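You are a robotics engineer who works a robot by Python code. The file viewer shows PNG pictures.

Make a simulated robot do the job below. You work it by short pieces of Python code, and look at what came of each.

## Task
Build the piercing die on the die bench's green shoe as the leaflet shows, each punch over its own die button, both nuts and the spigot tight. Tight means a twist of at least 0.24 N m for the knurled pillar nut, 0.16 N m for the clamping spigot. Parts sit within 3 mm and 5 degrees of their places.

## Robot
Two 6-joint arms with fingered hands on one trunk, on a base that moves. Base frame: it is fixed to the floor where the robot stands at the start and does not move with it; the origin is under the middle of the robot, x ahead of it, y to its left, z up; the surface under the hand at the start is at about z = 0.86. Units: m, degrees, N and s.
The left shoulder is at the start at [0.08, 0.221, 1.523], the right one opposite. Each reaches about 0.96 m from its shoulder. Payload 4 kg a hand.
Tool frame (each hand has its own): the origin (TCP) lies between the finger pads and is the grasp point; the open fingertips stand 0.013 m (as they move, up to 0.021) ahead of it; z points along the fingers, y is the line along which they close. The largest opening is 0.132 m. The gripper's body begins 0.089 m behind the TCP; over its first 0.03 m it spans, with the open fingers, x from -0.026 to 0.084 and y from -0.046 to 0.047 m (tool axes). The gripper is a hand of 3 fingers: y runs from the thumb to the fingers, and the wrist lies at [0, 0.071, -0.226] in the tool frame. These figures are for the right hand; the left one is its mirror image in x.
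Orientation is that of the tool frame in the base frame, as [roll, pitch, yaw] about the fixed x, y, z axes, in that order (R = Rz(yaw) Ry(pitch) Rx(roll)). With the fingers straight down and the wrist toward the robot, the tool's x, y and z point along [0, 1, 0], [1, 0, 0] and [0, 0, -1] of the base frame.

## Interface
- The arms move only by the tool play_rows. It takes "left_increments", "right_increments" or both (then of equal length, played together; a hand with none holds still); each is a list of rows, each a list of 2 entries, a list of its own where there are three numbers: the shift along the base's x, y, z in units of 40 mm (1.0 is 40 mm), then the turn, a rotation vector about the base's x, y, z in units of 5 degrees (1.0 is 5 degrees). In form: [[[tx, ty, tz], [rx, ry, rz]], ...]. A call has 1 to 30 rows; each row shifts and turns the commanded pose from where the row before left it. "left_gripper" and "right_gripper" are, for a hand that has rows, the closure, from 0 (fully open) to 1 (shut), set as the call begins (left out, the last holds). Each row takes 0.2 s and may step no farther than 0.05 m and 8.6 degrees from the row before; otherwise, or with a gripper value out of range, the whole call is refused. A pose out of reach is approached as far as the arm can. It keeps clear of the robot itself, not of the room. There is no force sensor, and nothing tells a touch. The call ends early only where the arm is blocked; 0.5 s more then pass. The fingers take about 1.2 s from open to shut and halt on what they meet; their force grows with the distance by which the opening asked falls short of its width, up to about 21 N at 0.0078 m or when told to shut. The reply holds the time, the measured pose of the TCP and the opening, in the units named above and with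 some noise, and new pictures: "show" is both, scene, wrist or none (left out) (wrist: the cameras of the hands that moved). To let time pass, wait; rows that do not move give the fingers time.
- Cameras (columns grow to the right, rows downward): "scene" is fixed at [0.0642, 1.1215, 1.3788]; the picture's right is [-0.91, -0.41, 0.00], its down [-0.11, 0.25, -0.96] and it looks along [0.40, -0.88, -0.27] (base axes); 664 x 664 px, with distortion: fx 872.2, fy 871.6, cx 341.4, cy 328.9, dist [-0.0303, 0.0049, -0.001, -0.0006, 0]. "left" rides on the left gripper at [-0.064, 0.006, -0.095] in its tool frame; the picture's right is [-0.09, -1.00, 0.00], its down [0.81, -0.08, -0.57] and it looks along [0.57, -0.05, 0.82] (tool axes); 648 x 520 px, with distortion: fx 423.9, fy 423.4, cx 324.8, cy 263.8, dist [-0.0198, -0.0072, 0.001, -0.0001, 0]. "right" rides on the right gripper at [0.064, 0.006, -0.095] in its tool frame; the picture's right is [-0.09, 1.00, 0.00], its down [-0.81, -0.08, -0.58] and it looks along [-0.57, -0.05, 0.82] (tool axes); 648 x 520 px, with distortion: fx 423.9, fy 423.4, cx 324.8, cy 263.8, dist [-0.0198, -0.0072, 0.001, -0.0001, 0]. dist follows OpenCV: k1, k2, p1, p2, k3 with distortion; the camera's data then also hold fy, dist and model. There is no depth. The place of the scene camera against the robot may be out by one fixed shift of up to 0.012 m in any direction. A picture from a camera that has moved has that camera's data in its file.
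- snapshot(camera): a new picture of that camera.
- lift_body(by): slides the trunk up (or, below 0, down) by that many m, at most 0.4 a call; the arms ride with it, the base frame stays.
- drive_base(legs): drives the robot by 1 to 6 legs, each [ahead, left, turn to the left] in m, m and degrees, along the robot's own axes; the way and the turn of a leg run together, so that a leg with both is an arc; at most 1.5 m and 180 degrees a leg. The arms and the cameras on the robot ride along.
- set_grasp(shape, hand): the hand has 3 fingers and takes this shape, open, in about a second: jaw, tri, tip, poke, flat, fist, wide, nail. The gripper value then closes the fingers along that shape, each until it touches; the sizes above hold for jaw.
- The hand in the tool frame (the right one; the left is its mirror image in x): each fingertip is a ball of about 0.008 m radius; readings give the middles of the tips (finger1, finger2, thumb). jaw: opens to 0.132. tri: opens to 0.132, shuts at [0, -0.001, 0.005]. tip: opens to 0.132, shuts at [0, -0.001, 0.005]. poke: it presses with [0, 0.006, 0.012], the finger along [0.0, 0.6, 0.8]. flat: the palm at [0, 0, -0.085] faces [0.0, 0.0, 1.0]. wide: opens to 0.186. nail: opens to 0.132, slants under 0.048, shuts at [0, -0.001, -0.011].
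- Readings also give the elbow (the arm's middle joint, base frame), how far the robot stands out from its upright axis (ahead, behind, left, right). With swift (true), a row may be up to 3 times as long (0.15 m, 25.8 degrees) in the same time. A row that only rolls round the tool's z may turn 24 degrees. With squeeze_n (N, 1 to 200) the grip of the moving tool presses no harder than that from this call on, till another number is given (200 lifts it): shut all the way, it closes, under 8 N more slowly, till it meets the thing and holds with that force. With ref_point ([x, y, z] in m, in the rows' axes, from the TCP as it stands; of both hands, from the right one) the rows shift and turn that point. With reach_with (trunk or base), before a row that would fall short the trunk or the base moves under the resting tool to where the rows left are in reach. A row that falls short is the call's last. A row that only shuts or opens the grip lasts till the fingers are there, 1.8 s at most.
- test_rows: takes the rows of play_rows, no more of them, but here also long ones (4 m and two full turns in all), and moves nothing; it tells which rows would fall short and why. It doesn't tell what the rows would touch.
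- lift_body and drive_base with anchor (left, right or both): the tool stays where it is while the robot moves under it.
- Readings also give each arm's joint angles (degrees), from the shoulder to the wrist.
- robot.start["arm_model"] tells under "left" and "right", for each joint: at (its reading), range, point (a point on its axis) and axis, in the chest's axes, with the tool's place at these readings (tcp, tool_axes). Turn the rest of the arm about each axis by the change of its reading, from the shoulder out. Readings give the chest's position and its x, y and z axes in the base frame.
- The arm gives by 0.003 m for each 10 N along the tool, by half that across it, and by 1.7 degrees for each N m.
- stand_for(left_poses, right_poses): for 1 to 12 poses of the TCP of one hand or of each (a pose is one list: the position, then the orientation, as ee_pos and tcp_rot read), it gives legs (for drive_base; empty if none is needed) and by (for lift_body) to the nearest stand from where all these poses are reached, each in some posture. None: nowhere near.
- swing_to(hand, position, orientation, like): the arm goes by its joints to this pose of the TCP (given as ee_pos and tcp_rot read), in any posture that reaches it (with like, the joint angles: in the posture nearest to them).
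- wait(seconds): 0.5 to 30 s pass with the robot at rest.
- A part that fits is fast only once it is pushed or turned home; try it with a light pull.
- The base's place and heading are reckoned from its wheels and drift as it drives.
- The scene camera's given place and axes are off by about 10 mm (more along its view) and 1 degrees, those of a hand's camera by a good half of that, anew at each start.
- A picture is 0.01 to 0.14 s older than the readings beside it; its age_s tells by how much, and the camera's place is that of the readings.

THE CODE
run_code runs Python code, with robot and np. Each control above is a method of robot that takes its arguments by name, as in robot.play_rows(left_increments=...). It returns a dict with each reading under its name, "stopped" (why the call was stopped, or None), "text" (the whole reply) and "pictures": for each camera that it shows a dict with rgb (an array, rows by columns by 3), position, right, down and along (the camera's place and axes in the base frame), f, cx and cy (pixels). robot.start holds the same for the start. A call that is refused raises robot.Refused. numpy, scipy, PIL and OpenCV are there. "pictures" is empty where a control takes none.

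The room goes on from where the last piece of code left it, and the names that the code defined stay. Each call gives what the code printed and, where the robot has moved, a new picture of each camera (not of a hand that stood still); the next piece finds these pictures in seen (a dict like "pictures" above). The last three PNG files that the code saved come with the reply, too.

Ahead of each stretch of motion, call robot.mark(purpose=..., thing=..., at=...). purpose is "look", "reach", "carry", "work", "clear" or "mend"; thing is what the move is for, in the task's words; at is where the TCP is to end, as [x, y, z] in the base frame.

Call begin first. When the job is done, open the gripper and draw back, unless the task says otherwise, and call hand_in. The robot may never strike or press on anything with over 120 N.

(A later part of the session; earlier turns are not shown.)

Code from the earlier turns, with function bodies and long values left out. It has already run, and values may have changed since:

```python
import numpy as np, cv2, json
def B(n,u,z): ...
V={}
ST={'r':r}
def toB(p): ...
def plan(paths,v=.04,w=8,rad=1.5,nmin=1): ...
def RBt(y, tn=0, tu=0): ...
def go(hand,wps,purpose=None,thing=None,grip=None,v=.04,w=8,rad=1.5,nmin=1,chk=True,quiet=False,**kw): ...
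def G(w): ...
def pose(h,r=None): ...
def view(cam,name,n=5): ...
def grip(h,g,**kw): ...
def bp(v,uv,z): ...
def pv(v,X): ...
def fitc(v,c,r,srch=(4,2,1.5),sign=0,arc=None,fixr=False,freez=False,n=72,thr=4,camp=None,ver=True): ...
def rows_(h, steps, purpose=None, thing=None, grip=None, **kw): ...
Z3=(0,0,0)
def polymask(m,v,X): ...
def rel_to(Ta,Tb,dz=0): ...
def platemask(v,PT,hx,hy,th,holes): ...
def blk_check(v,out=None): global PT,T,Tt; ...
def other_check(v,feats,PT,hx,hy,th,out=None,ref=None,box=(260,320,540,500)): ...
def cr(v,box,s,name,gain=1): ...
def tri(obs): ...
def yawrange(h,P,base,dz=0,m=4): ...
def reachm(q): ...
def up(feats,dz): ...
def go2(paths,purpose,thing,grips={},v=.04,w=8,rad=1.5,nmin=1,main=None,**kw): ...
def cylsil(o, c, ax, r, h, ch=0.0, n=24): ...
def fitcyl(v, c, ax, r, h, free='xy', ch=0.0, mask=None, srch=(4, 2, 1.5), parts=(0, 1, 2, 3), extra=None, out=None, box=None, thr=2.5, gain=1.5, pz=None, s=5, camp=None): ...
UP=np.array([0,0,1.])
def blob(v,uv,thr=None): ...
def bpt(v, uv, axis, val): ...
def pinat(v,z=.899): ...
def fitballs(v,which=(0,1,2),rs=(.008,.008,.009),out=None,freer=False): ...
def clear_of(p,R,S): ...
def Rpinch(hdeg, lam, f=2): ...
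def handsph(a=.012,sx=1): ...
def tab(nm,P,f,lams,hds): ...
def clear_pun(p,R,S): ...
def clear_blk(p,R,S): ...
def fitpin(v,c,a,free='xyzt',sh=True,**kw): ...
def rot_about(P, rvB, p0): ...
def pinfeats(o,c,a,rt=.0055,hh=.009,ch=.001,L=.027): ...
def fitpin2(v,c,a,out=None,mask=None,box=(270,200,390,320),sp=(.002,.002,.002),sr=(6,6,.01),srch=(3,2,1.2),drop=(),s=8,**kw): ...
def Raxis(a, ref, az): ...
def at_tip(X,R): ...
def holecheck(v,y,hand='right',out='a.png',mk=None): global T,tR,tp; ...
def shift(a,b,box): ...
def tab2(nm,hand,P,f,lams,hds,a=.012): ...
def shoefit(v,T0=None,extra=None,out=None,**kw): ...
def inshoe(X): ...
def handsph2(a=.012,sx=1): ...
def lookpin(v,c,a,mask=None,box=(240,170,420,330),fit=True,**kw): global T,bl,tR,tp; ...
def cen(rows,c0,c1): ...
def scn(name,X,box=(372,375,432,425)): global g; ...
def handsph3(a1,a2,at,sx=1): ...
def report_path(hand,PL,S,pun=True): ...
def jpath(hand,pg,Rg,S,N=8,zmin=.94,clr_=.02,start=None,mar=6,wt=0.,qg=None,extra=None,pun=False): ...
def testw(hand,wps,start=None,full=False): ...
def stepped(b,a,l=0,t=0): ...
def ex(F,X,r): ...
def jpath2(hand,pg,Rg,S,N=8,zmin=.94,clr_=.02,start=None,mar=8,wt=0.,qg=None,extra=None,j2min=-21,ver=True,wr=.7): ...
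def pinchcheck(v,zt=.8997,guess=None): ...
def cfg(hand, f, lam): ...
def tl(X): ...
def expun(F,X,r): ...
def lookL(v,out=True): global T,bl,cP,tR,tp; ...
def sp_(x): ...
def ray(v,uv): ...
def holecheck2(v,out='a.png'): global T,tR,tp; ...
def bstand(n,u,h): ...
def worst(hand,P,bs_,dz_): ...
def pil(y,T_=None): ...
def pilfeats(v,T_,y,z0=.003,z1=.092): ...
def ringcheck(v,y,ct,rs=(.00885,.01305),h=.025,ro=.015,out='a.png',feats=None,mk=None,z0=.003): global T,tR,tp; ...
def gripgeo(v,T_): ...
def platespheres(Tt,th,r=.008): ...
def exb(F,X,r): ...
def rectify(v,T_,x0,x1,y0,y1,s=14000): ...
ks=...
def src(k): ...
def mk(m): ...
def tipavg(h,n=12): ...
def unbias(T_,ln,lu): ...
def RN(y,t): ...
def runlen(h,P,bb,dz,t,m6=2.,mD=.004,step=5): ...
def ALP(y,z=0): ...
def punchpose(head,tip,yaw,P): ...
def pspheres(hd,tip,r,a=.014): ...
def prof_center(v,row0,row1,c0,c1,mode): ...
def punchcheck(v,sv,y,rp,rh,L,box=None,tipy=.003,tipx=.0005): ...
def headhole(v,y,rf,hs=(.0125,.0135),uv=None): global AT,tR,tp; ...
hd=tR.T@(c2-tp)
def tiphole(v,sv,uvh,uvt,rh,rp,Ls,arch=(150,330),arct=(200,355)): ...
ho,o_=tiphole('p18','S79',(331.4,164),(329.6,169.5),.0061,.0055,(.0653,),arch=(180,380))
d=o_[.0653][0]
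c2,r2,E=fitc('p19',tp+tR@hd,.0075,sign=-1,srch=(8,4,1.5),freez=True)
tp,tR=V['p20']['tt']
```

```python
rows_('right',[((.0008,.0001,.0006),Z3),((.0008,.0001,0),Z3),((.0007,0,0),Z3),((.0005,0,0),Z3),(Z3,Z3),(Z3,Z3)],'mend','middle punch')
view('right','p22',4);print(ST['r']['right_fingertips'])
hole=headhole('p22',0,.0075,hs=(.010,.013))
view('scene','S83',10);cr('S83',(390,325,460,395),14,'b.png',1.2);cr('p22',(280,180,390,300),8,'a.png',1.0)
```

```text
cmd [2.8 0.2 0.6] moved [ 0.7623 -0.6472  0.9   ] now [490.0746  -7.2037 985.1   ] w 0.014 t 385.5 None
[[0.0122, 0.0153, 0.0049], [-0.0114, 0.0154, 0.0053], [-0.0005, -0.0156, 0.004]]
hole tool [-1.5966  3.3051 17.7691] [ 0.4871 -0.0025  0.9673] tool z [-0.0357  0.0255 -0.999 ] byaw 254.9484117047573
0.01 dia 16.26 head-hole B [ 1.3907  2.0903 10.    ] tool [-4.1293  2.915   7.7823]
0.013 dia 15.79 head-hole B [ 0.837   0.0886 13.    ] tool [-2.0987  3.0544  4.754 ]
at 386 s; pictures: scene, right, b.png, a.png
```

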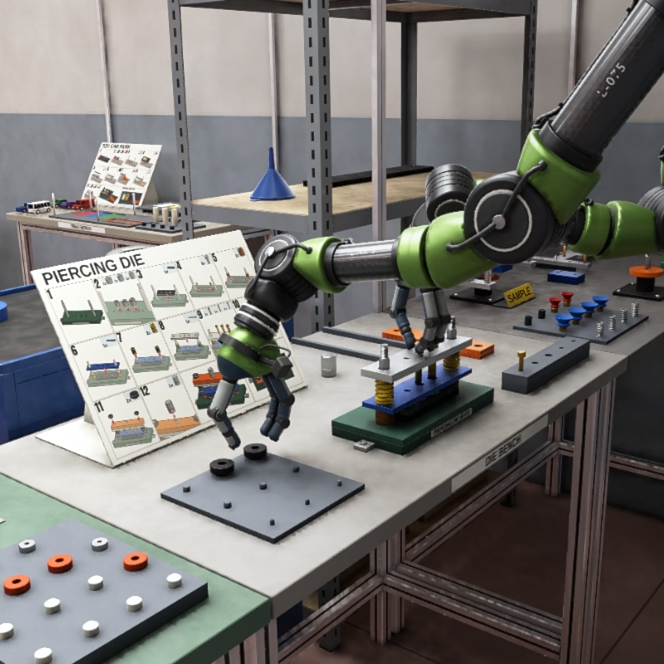

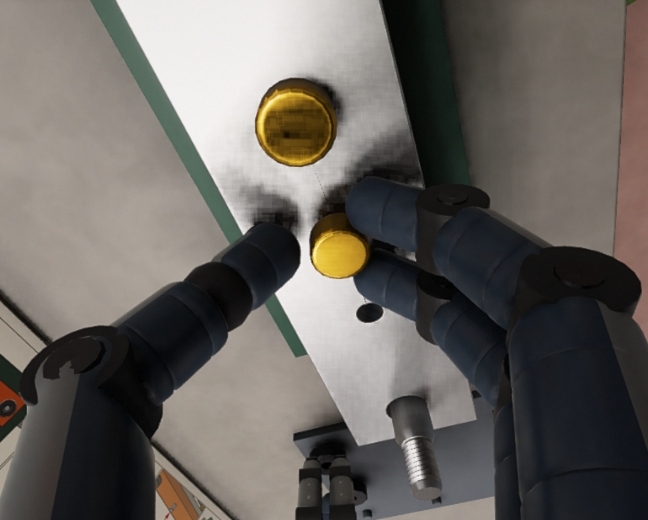

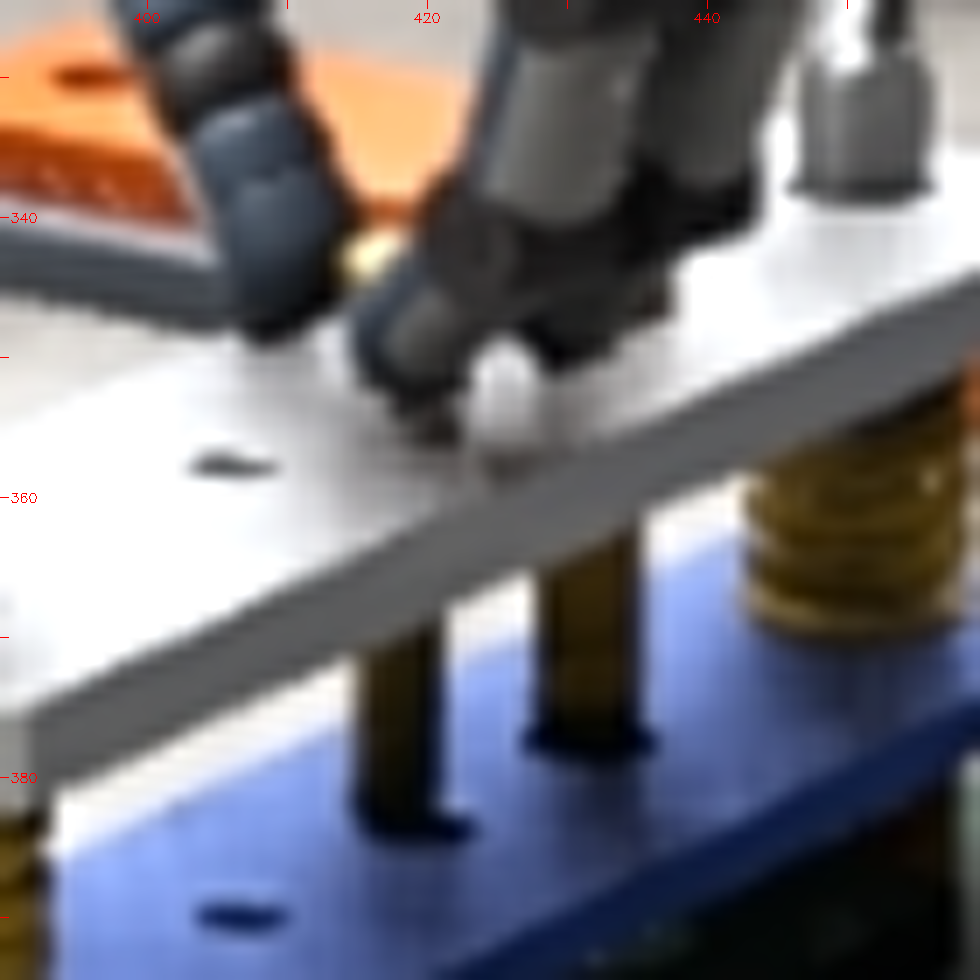

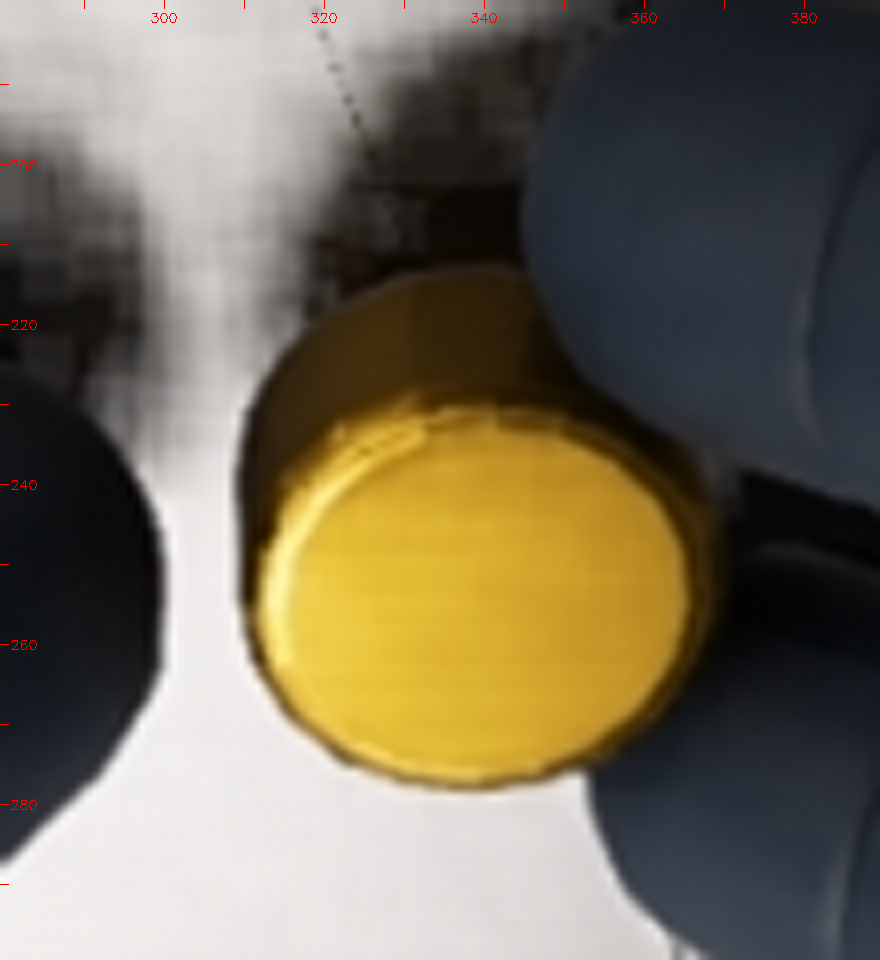

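```python
rows_('right',[((.0004,.0004,-.0006),Z3),((.0006,.0004,0),Z3),((.0006,.0003,0),Z3),(Z3,Z3),(Z3,Z3)],'mend','middle punch')
view('right','p23',4);print(ST['r']['right_fingertips'])
hole=headhole('p23',0,.0075,hs=(.010,.013))
view('scene','S84',10);cr('S84',(390,325,460,395),14,'b.png',1.2);cr('p23',(280,180,390,300),8,'a.png',1.0)
```

```text
cmd [ 1.6  1.1 -0.6] moved [ 2.1631  1.3118 -0.6   ] now [492.2378  -5.8919 984.5   ] w 0.014 t 386.7 None
[[0.0114, 0.0137, 0.005], [-0.0114, 0.0154, 0.0053], [-0.0005, -0.0143, 0.0037]]
hole tool [-1.3071  4.6839 17.3465] [ 0.487  -0.0021  0.9681] tool z [-0.0366  0.0251 -0.999 ] byaw 254.92924105448506
0.01 dia 15.19 head-hole B [ 1.0862 -1.7154 10.    ] tool [-0.0803  3.6097  7.2736]
0.013 dia 14.73 head-hole B [ 0.583  -3.6034 13.    ] tool [1.8294 3.7314 4.2477]
at 387 s; pictures: scene, b.png, a.png
```

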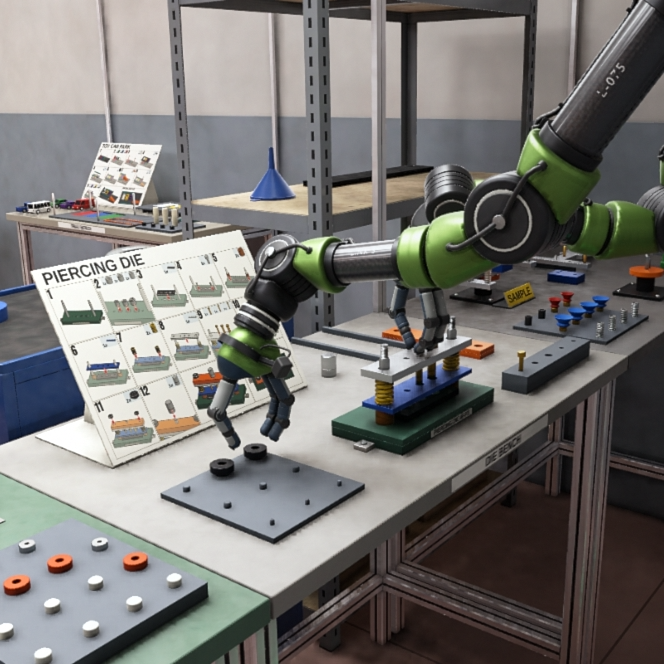

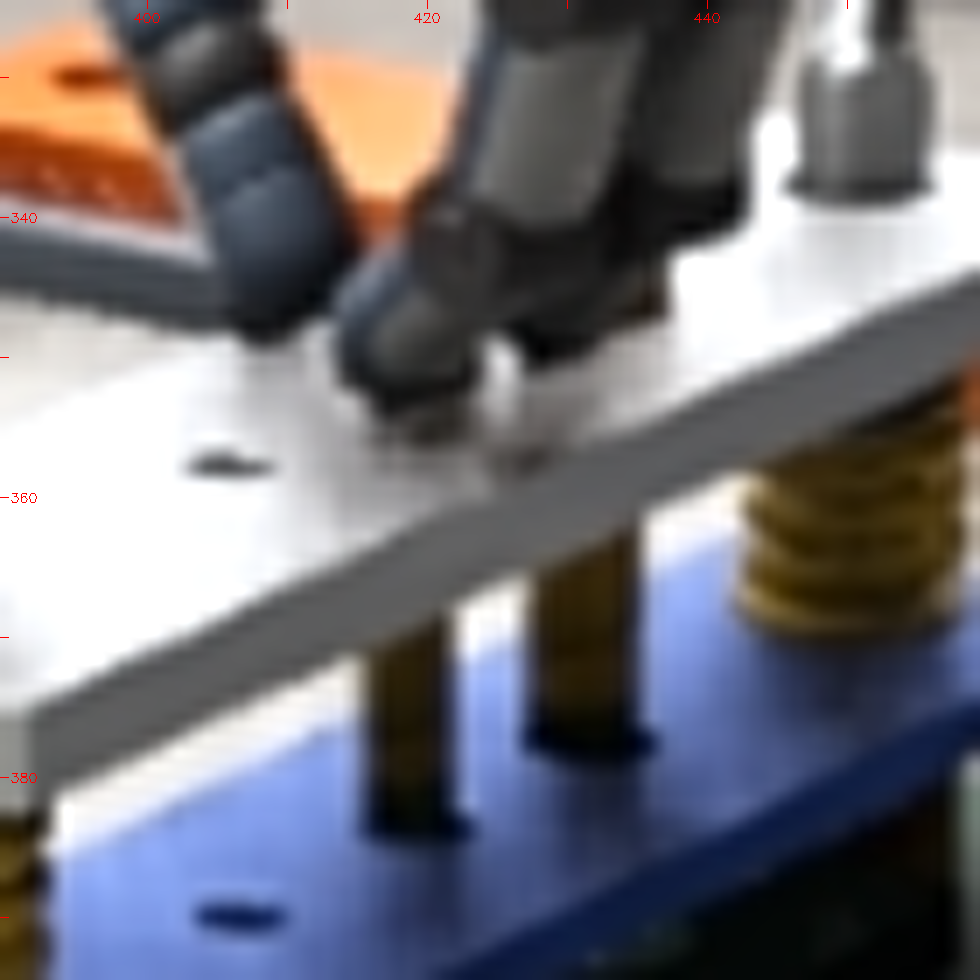

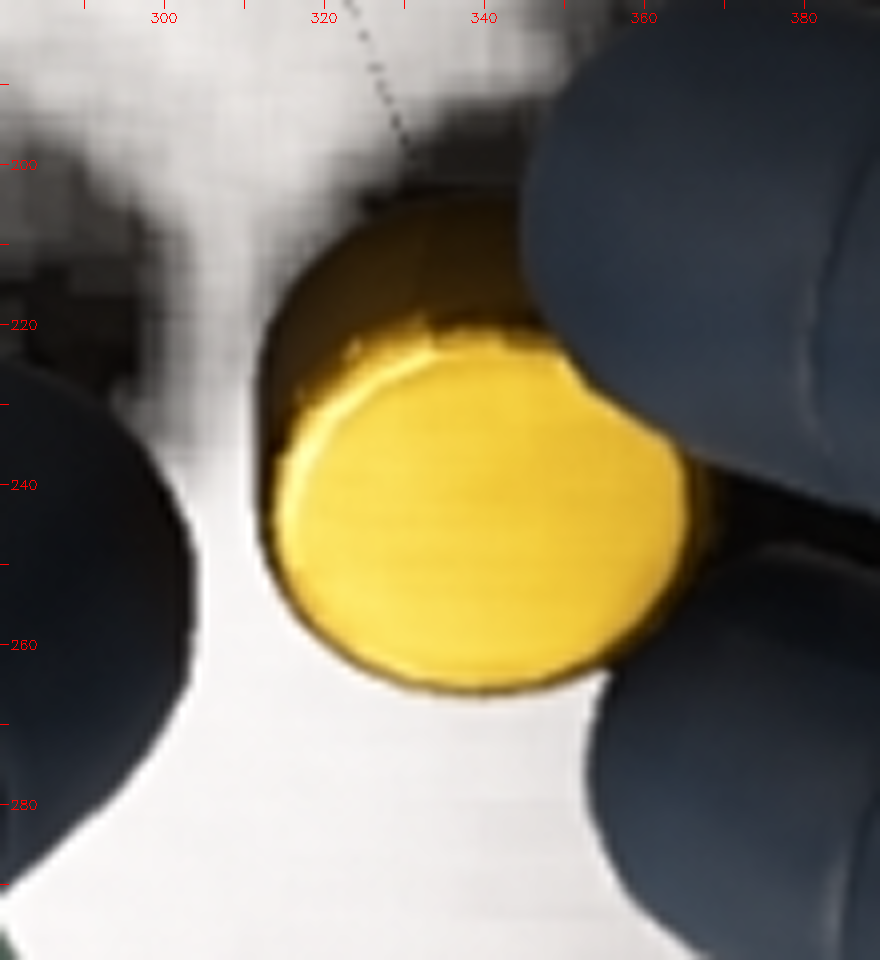

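```python
PLACED=[-.036,0]
p0,R0_=pose('right');robot.mark(purpose='clear',thing='middle punch',at=[float(x) for x in p0+UP*.03])
RP=RBt(240);cS=B(.4138,-.2207,.925);tg=cS-RP@np.array([-.0005,.0028,0])+UP*.02
W=[(p0+UP*.03+B(-.001,0,0),R0_),(B(.455,-.06,1.038),RBt(250)),(B(.422,-.17,1.015),RBt(243)),(tg+B(0,.004,.022),RP),(tg,RP)]
PL=plan({'right':W},.04,8,1.0);report_path('right',PL,handsph2(.02))
go('right',W,'reach','small punch',grip=G(.023),v=.04,rad=1.0,squeeze_n=200)
view('right','p24',5);tp,tR=V['p24']['tt']
c,r,E=fitc('p24',cS,.006,sign=-1,srch=(8,4,1.5));print(tR.T@(c-tp)*1000);cr('p24',(260,130,400,270),7,'a.png',1.0)
view('scene','S85',10);cr('S85',(380,310,480,400),10,'b.png',1.1)
```

```text
right 9 margins [33, 31, 27, 25, 26, 23, 22, 24, 27, 29] end [  -4.  -22.    0.  118.  -30.  -68. -130.]
pil [62, 64, 51, 24, 14, 39, 72, 96, 111, 111]
zmin [0.971, 0.989, 1.009, 1.019, 1.017, 1.009, 0.995, 0.97, 0.945, 0.932]
pun [204, 212, 198, 173, 143, 111, 80, 47, 23, 11]
max joint step [5. 5. 0. 6. 2. 6. 1.] j6 [-82. -84. -88. -90. -89. -86. -82. -76. -71. -68.]
right B [ 0.4174 -0.2223  0.9422] byaw 240.23 z [-0.0025  0.0022 -1.    ] w 0.0221 [-4.6, -22.0, 0.0, 116.4, -30.0, -67.4, -128.8]
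t 389.2 stopped None base [-0.0115, -0.0525, -1.1] chest z 1.5424
  err mm [ 1.386   0.2064 -2.7731] deg [0.1561 0.1088 0.2303]
p24 B [ 413.8409 -222.043   925.    ] dia 11.73 n 71/72 rms 0.28
[ 1.5139  3.1404 17.2361]
at 389 s; pictures: scene, right, a.png, b.png
```

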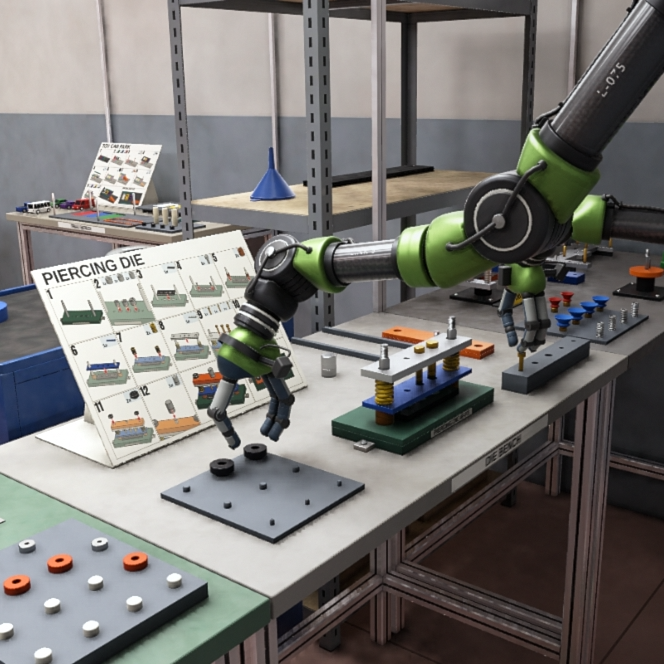

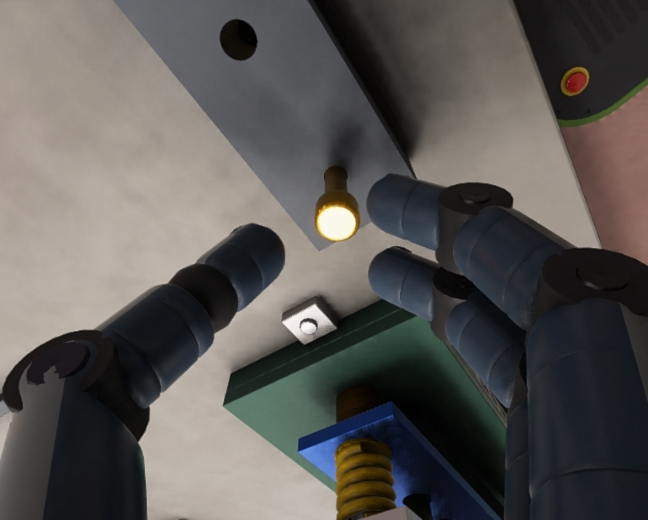

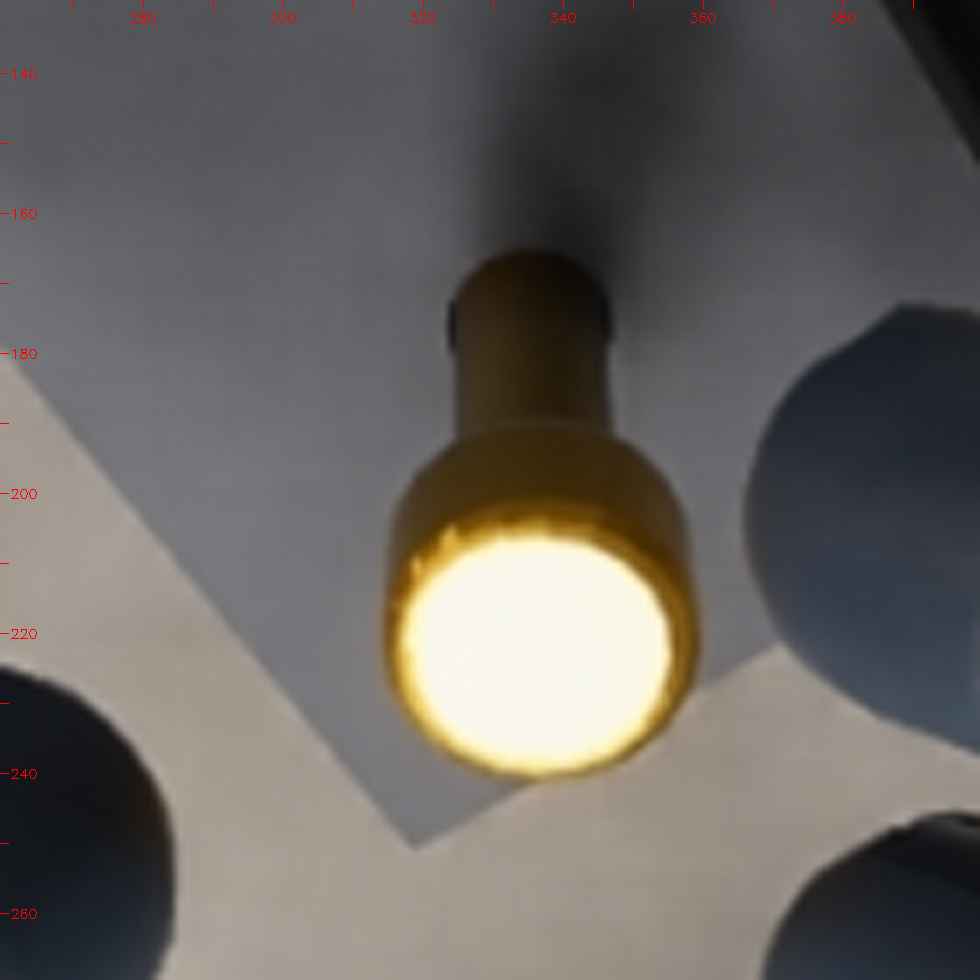

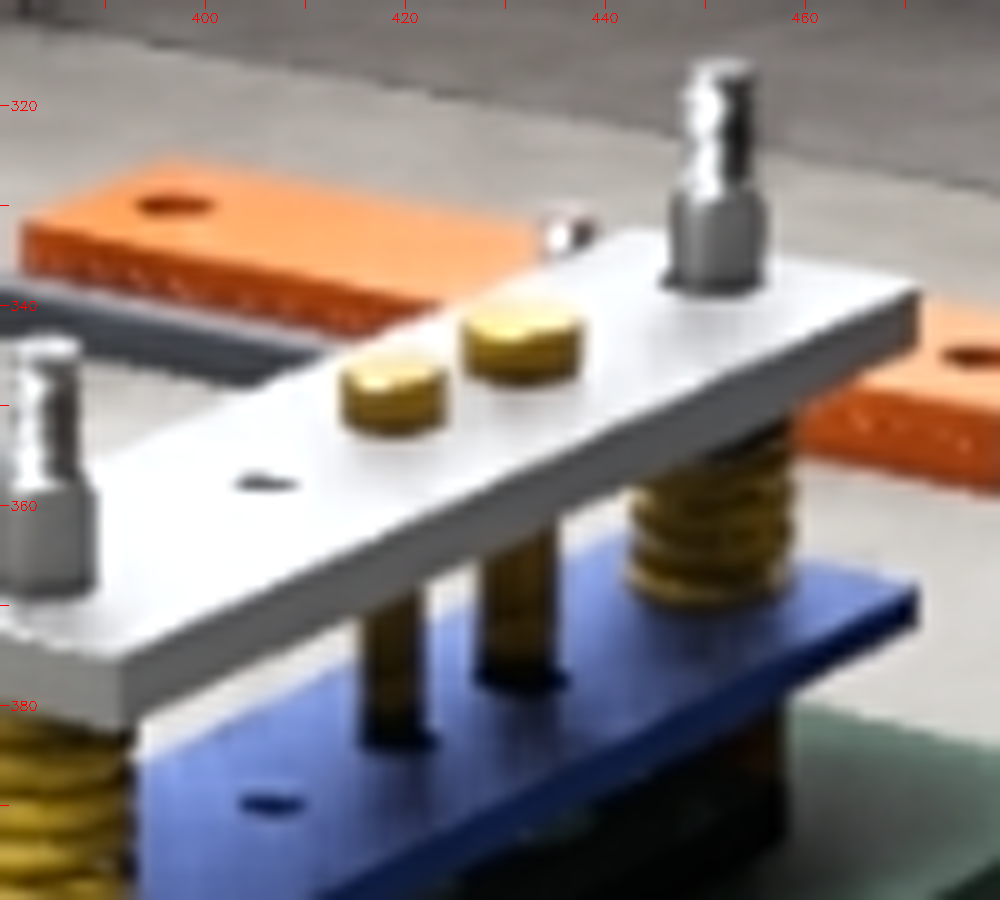

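```python
import re
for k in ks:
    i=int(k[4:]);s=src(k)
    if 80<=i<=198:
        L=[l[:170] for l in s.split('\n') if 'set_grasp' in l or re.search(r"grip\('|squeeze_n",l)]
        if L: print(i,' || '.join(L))
for v in ['P3','P4','P5','P6','P7','P8','P9','P10','Q1','Q2','Q3','Q4','q1','q2','q3','q4','q5','q6','q7','q8','q9','q10']: print(v,V[v]['hand'],np.round(V[v]['tips']*1000,1).tolist())
```

```text
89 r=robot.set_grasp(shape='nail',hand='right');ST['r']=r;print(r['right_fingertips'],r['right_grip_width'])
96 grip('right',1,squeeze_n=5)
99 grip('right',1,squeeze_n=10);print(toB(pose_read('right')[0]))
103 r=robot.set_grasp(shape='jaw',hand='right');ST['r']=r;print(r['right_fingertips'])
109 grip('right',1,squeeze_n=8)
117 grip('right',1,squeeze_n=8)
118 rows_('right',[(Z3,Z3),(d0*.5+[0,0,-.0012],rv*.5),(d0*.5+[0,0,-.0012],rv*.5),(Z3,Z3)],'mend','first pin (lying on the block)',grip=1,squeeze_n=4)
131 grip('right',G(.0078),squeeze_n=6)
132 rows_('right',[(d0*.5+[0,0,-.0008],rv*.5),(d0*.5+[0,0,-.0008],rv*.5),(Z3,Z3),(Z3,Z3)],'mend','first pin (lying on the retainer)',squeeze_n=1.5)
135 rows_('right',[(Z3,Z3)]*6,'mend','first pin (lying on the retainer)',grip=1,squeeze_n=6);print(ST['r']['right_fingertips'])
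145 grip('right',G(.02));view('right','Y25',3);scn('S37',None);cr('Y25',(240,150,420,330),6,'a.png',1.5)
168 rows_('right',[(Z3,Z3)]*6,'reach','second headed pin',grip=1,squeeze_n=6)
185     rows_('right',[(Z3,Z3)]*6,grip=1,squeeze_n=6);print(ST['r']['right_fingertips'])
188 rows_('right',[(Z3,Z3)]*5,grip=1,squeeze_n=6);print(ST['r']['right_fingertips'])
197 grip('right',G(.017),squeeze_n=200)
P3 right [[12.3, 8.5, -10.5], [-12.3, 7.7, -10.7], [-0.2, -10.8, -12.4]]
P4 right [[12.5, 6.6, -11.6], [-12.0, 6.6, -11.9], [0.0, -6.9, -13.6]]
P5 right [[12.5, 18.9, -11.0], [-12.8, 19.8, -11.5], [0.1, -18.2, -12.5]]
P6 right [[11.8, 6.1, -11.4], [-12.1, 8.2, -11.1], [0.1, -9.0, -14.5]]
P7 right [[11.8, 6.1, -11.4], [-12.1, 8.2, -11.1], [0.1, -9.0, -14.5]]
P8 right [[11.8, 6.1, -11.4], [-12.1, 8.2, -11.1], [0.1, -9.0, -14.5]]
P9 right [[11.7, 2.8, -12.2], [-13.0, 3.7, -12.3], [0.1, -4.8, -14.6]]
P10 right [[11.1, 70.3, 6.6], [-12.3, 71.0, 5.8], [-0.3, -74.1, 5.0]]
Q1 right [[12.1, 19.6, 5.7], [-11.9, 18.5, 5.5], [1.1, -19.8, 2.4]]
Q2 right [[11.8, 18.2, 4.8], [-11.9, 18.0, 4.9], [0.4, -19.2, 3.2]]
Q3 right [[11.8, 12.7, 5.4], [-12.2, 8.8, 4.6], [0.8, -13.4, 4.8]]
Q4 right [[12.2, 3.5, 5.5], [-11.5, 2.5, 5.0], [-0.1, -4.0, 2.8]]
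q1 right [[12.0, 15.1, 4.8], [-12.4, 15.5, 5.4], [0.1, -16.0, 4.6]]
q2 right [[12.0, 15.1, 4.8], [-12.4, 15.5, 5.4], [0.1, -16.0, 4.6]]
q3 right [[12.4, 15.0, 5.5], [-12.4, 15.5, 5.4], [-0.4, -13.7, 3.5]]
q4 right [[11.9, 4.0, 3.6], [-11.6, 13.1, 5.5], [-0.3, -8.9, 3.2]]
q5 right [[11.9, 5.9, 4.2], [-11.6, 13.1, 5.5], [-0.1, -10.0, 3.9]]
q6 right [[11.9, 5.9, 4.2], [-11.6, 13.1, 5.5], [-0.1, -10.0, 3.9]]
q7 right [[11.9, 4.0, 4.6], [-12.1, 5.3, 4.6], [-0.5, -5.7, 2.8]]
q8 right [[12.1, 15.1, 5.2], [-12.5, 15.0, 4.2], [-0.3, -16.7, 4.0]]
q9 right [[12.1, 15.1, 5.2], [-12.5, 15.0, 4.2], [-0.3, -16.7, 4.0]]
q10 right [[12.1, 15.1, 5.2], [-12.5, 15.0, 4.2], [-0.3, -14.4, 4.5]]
at 389 s; pictures: none, as the robot has not moved
```

```python
for v in ['q11','q12','q13','q14','q15','q16','q17']: print(v,np.round(V[v]['tips']*1000,1).tolist())
c=bp('p24',pv('p24',c[None])[0],.924)
d=toB(c-tR@np.array([-.0005,.003,0.0003])-tp);print(d)
rows_('right',[(d*[.6,.6,.25],Z3),(d*[.4,.4,.4],Z3),(d*[0,0,.35],Z3)],'reach','small punch')
view('right','p25',4);tp,tR=V['p25']['tt']
c,r,E=fitc('p25',c,.006,sign=-1,srch=(8,4,1.5));print(tR.T@(c-tp)*1000)
c_,r,E=fitc('p25',c,.006,sign=-1,srch=(2,1.5),freez=True);print(tR.T@(c_-tp)*1000);cr('p25',(260,170,420,320),6,'a.png',1.2)
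```

```text
q11 [[11.8, 12.9, 4.6], [-11.8, 4.3, 2.6], [-0.7, -8.4, 3.7]]
q12 [[11.7, 12.7, 6.7], [-11.8, 4.3, 2.6], [-0.4, -8.7, 3.9]]
q13 [[12.4, 14.4, 4.3], [-11.5, 8.0, 2.3], [0.5, -11.8, 3.0]]
q14 [[11.3, 13.7, 5.3], [-12.3, 2.7, 2.8], [0.4, -9.4, 2.6]]
q15 [[11.3, 13.7, 5.3], [-12.0, 4.8, 4.1], [-0.2, -11.2, 4.3]]
q16 [[11.3, 13.7, 5.3], [-12.0, 4.8, 4.1], [-0.2, -11.2, 4.3]]
q17 [[11.3, 13.7, 5.3], [-12.0, 4.8, 4.1], [-0.2, -11.2, 4.3]]
[-0.0009 -0.0012 -0.0179]
cmd [ -0.8508  -1.1685 -17.937 ] moved [  2.7789  -2.7527 -18.1   ] now [ 418.528  -224.4536  925.4   ] w 0.0221 t 390.2 None
p25 B [ 413.6353 -220.2568  924.    ] dia 11.94 n 62/72 rms 0.36
[-0.9781  3.8715  1.4476]
p25 B [ 413.8438 -219.9231  923.4376] dia 12.00 n 62/72 rms 0.35
[-1.3708  3.8553  2.0103]
at 390 s; pictures: scene, right, a.png
```

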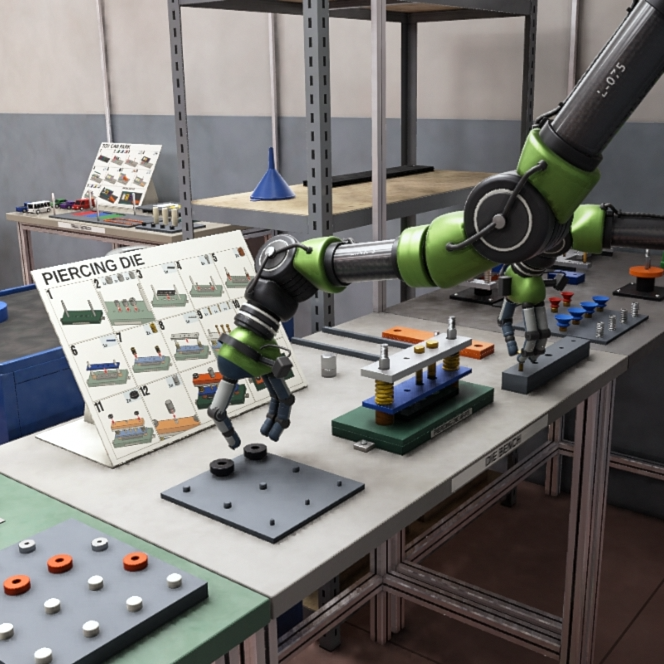

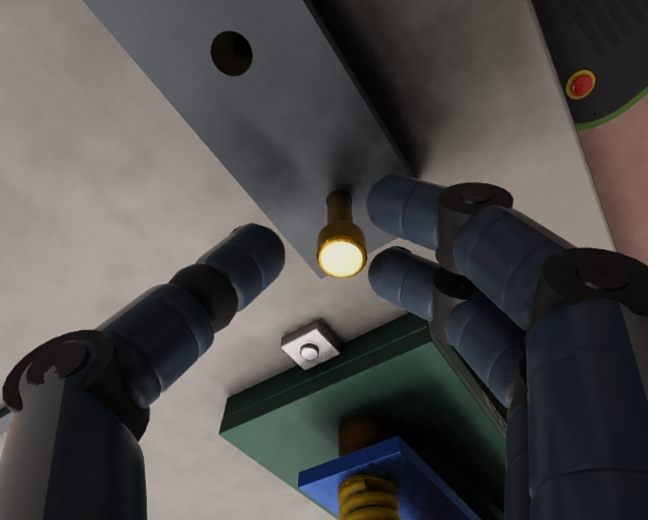

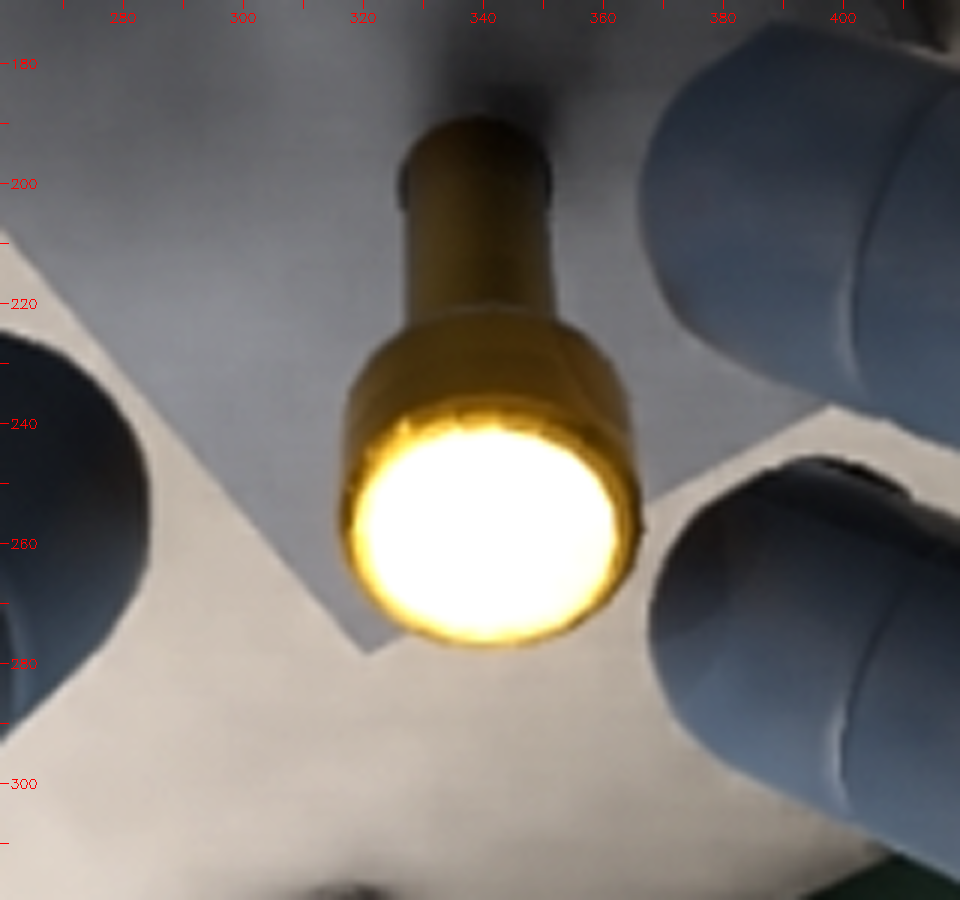

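```python
rows_('right',[(toB(tR@np.array([-.0006,.0005,.0022])),Z3),(Z3,Z3)],'reach','small punch')
view('right','p26',3);tp,tR=V['p26']['tt']
c_,r,E=fitc('p26',tp+tR@np.array([-.0005,.0033,-.0005]),.006,sign=-1,srch=(6,3,1.5),freez=True);h26=tR.T@(c_-tp);print(h26*1000)
if abs(h26[0]+.0005)<.0012 and abs(h26[2]+.0005)<.0016 and abs(h26[1]-.0033)<.0015:
    grip('right',1,squeeze_n=8)
    view('right','p27',3);tp,tR=V['p27']['tt']
    c_,r,E=fitc('p27',tp+tR@h26,.006,sign=-1,srch=(6,3,1.5),freez=True);h27=tR.T@(c_-tp);print(h27*1000);cr('p27',(260,170,420,320),6,'a.png',1.2)
```

```text
cmd [-0.1397  0.7748 -2.1978] moved [-1.7064  0.7403 -2.3   ] now [ 416.8216 -223.7132  923.1   ] w 0.0221 t 391.0 None
p26 B [ 414.3142 -219.6364  924.4902] dia 12.00 n 57/72 rms 0.34
[-0.8641  3.5345 -1.2425]
w 0.0045 [[0.0115, 0.0084, 0.0053], [-0.0117, 0.0111, 0.0054], [-0.0003, -0.0088, 0.0035]] None 392.5
p27 B [ 413.8245 -218.543   926.546 ] dia 12.00 n 56/72 rms 0.36
[-1.6234  4.4406 -3.4885]
at 393 s; pictures: scene, right, a.png
```

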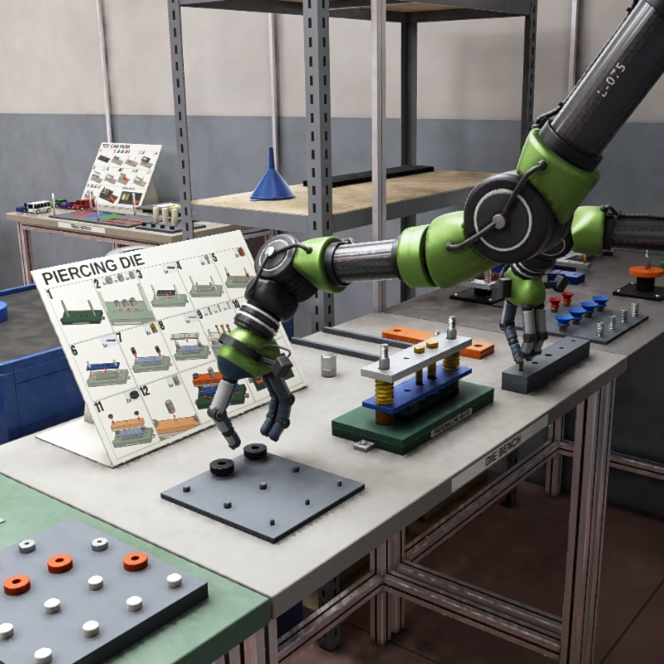

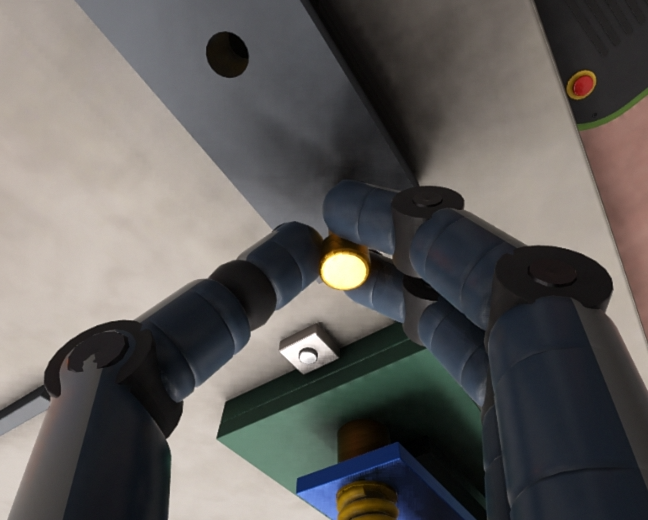

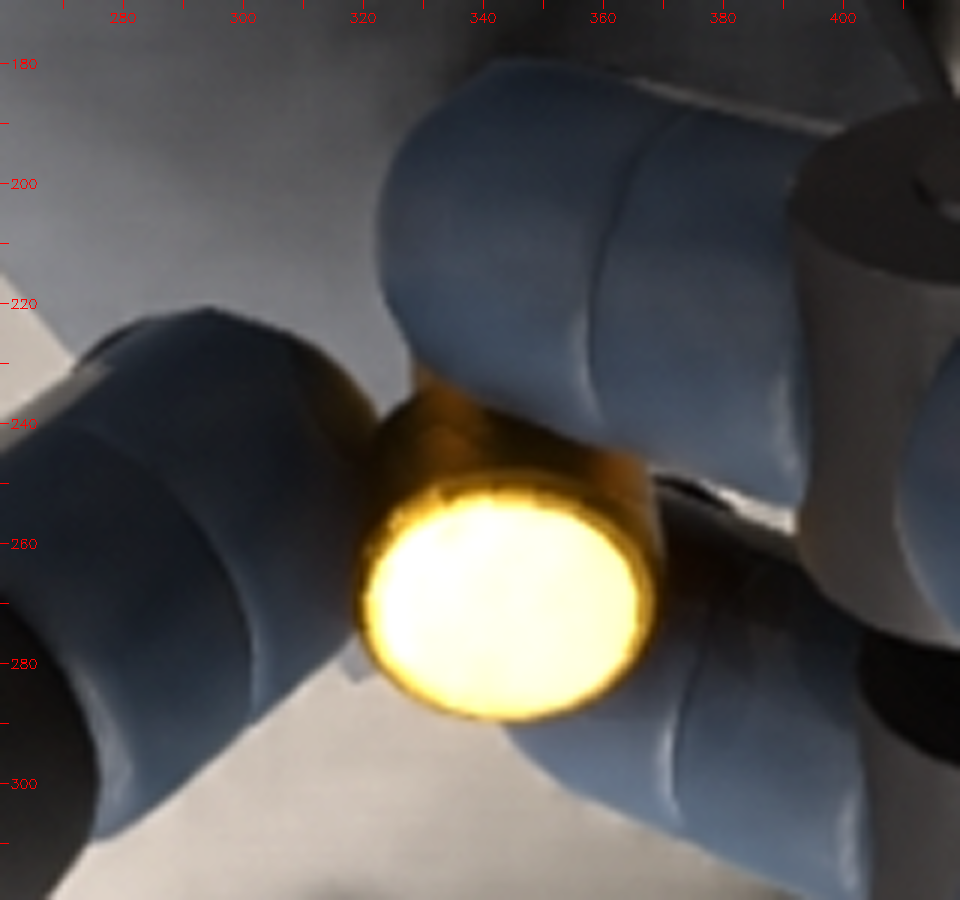

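```python
dx=toB(tR@np.array([-.0005,.0005,0]))
rows_('right',[(dx+[0,0,.002],Z3)]+[((0,0,z),Z3) for z in(.004,.007,.010,.014,.018,.012)],'carry','small punch')
view('right','p28',5);tp,tR=V['p28']['tt'];print(ST['r']['right_fingertips'])
c2,r2,E=fitc('p28',tp+tR@h27,.006,sign=-1,srch=(8,4,1.5),freez=True);print(tR.T@(c2-tp)*1000);cr('p28',(260,120,420,310),5,'a.png',1.5)
view('scene','S86',12);cr('S86',(485,290,565,380),11,'b.png',1.3)
```

```text
cmd [-0.1845  0.6826 67.001 ] moved [-1.4847  2.0213 67.2   ] now [ 415.2172 -221.6166  990.1   ] w 0.004 t 394.6 None
[[0.0123, 0.0062, 0.0038], [-0.0117, 0.0111, 0.0054], [-0.0008, -0.0076, 0.0025]]
p28 B [ 412.6103 -217.7557  995.1834] dia 12.00 n 65/72 rms 0.32
[-1.5676  5.3289 -4.1441]
at 395 s; pictures: scene, right, a.png, b.png
```

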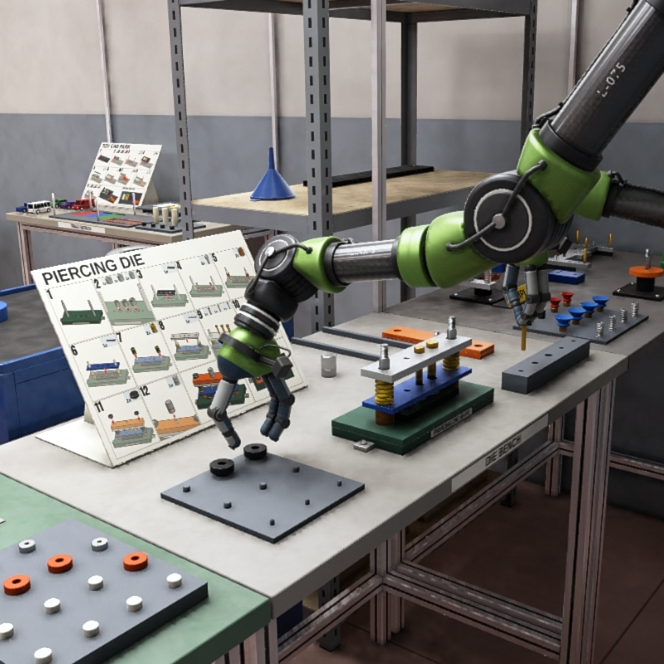

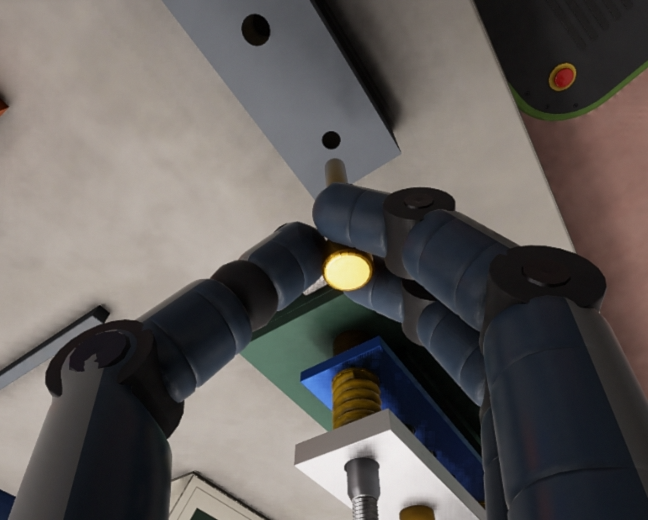

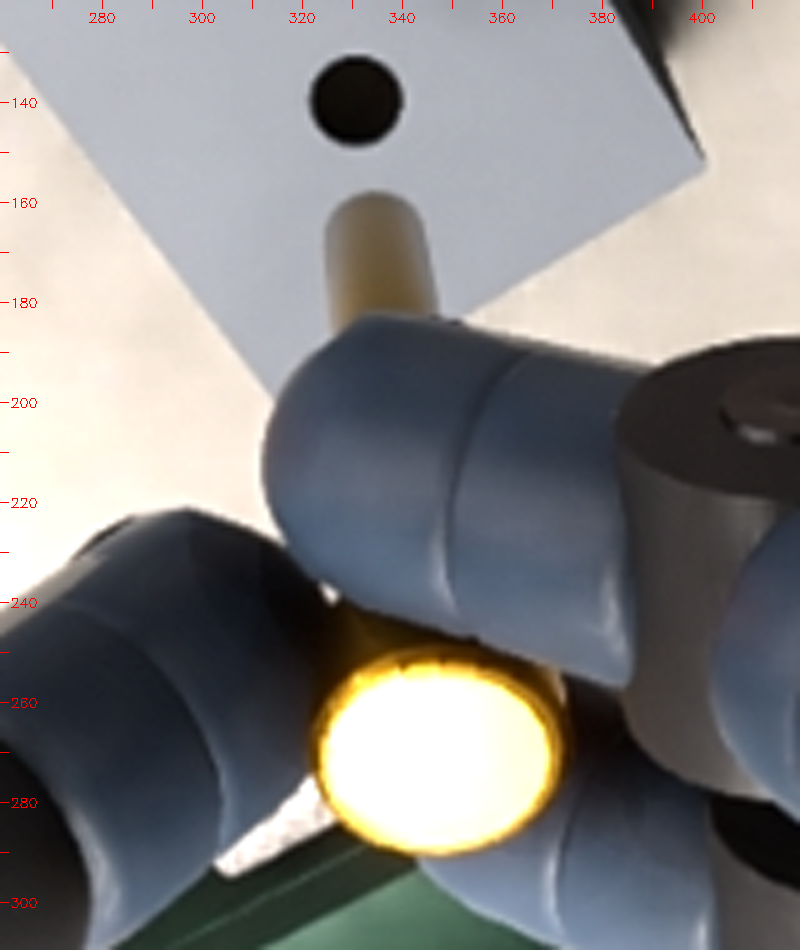

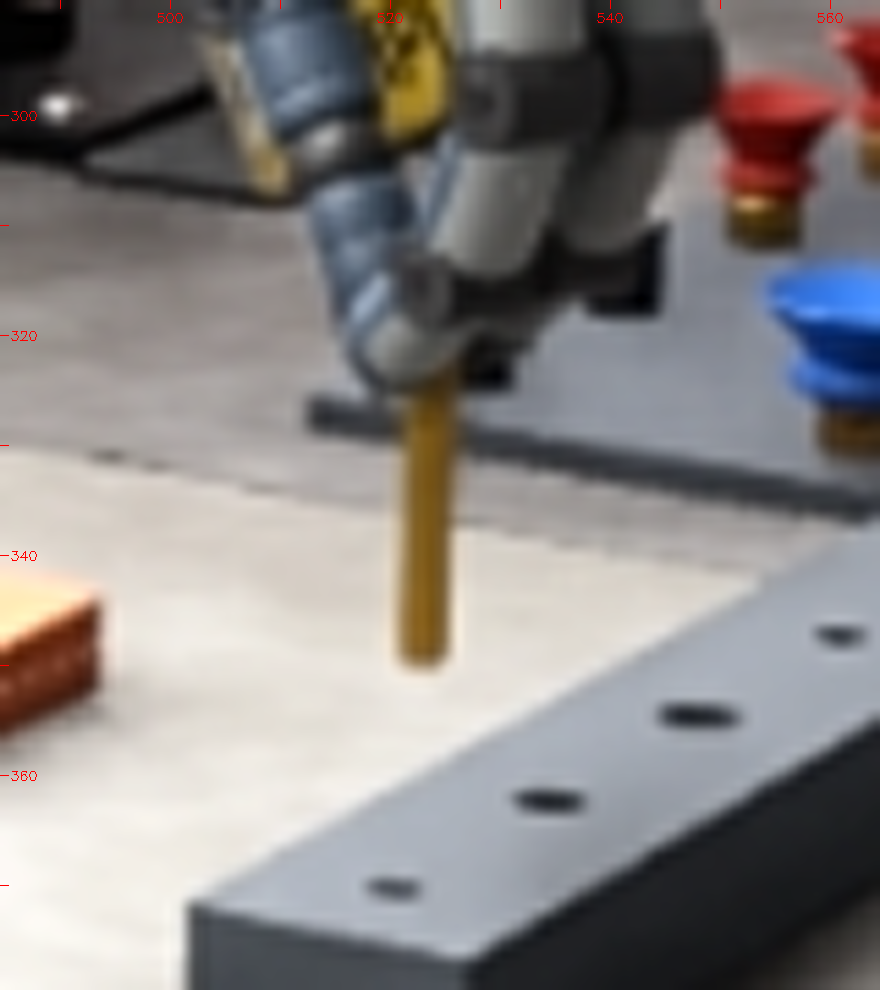

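```python
hd=tR.T@(c2-tp)
hb,rh,_=fitc('p28',bp('p28',(331,139.5),.8905),.0043,sign=1,srch=(4,2,1.5));so=pv('S86',hb[None])[0]-[520.3,370.3]
for L in(.060,.0615,.063):
    g=bp('p28',(334.6,167.5),tp[2]-L);ct_,r_,E=fitc('p28',g,.004,arc=(185,355),srch=(3,2,1.5),thr=2,ver=False);print(L,'dia %.2f'%(r_*2000),'tip tool',tR.T@(ct_-tp)*1000,'scene',pv('S86',ct_[None])-so,'obs 523.0 349.7')
    if L==.0615: tip=tR.T@(ct_-tp)
pg,Rg=punchpose(hd,tip,258,ALP(.036,.008)+B(.0012,.0005,0));p0,R0_=pose('right');print(toB(pg),hd,tip)
W=[(B(.418,-.17,1.035),RBt(244)),(B(.435,-.06,1.052),RBt(251)),(pg+B(-.02,-.012,.012),Rg),(pg,Rg)]
SPP=pspheres(hd,tip,.004);PL=plan({'right':W},.033,7,1.2);report_path('right',PL,SPP,False)
print([np.round(toB(p+R@tip),3).tolist() for p,R in PL['right']])
if min(clear_of(p,R,SPP)[0] for p,R in PL['right'])>.012:
    go('right',W,'carry','small punch',v=.033,w=7,rad=1.2,squeeze_n=5)
    tp,tR=punchcheck('p29','S87',.036,.004,.0046,.0615,tipx=tip[0],tipy=tip[1]);print(ST['r']['right_fingertips'])
    c2,r2,E=fitc('p29',tp+tR@hd,.006,sign=-1,srch=(6,3,1.5),freez=True);print(tR.T@(c2-tp)*1000)
```

```text
p28 B [ 415.135  -220.2145  890.5   ] dia 8.61 n 72/72 rms 0.07
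0.06 dia 7.85 tip tool [ 1.9434  3.2187 60.0056] scene [[523.0492 347.8517]] obs 523.0 349.7
0.0615 dia 7.92 tip tool [ 1.3342  3.1758 61.5059] scene [[522.7016 348.7307]] obs 523.0 349.7
0.063 dia 8.00 tip tool [ 0.7251  3.1329 63.0062] scene [[522.354  349.6094]] obs 523.0 349.7
[0.4931 0.0307 1.0372] [-0.0016  0.0053 -0.0041] [0.0013 0.0032 0.0615]
right 11 margins [22, 21, 19, 19, 19, 21, 23, 22, 23, 25, 27, 28] end [ -32.    7.    0.  105.  -29.  -87. -129.]
pil [112, 103, 87, 72, 53, 40, 41, 53, 72, 68, 47, 39]
zmin [0.933, 0.942, 0.959, 0.973, 0.982, 0.987, 0.991, 0.992, 0.992, 0.989, 0.984, 0.979]
max joint step [5. 4. 0. 5. 1. 4. 1.] j6 [-75. -77. -82. -86. -89. -91. -92. -93. -92. -90. -88. -87.]
[[0.413, -0.221, 0.93], [0.413, -0.211, 0.939], [0.414, -0.189, 0.956], [0.416, -0.163, 0.97], [0.42, -0.134, 0.979], [0.425, -0.104, 0.984], [0.431, -0.074, 0.987], [0.44, -0.045, 0.989], [0.452, -0.016, 0.989], [0.466, 0.01, 0.986], [0.48, 0.028, 0.981], [0.488, 0.033, 0.976]]
right B [0.4932 0.032  1.0369] byaw 257.92 z [-0.0283  0.0502 -0.9983] w 0.002 [-31.8, 7.3, 0.0, 104.3, -29.3, -86.7, -128.3]
t 397.4 stopped None base [-0.0115, -0.0526, -1.1] chest z 1.542
  err mm [ 0.1633  1.2619 -0.2756] deg [ 0.0804  0.3043 -0.0223]
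[[0.0123, 0.0062, 0.0038], [-0.0117, 0.0111, 0.0054], [-0.0008, -0.0076, 0.0025]]
p29 B [ 487.8079   31.6992 1043.5372] dia 12.00 n 48/72 rms 0.31
[ 1.153   5.4987 -6.4958]
at 397 s; pictures: scene, right, a.png, b.png
```

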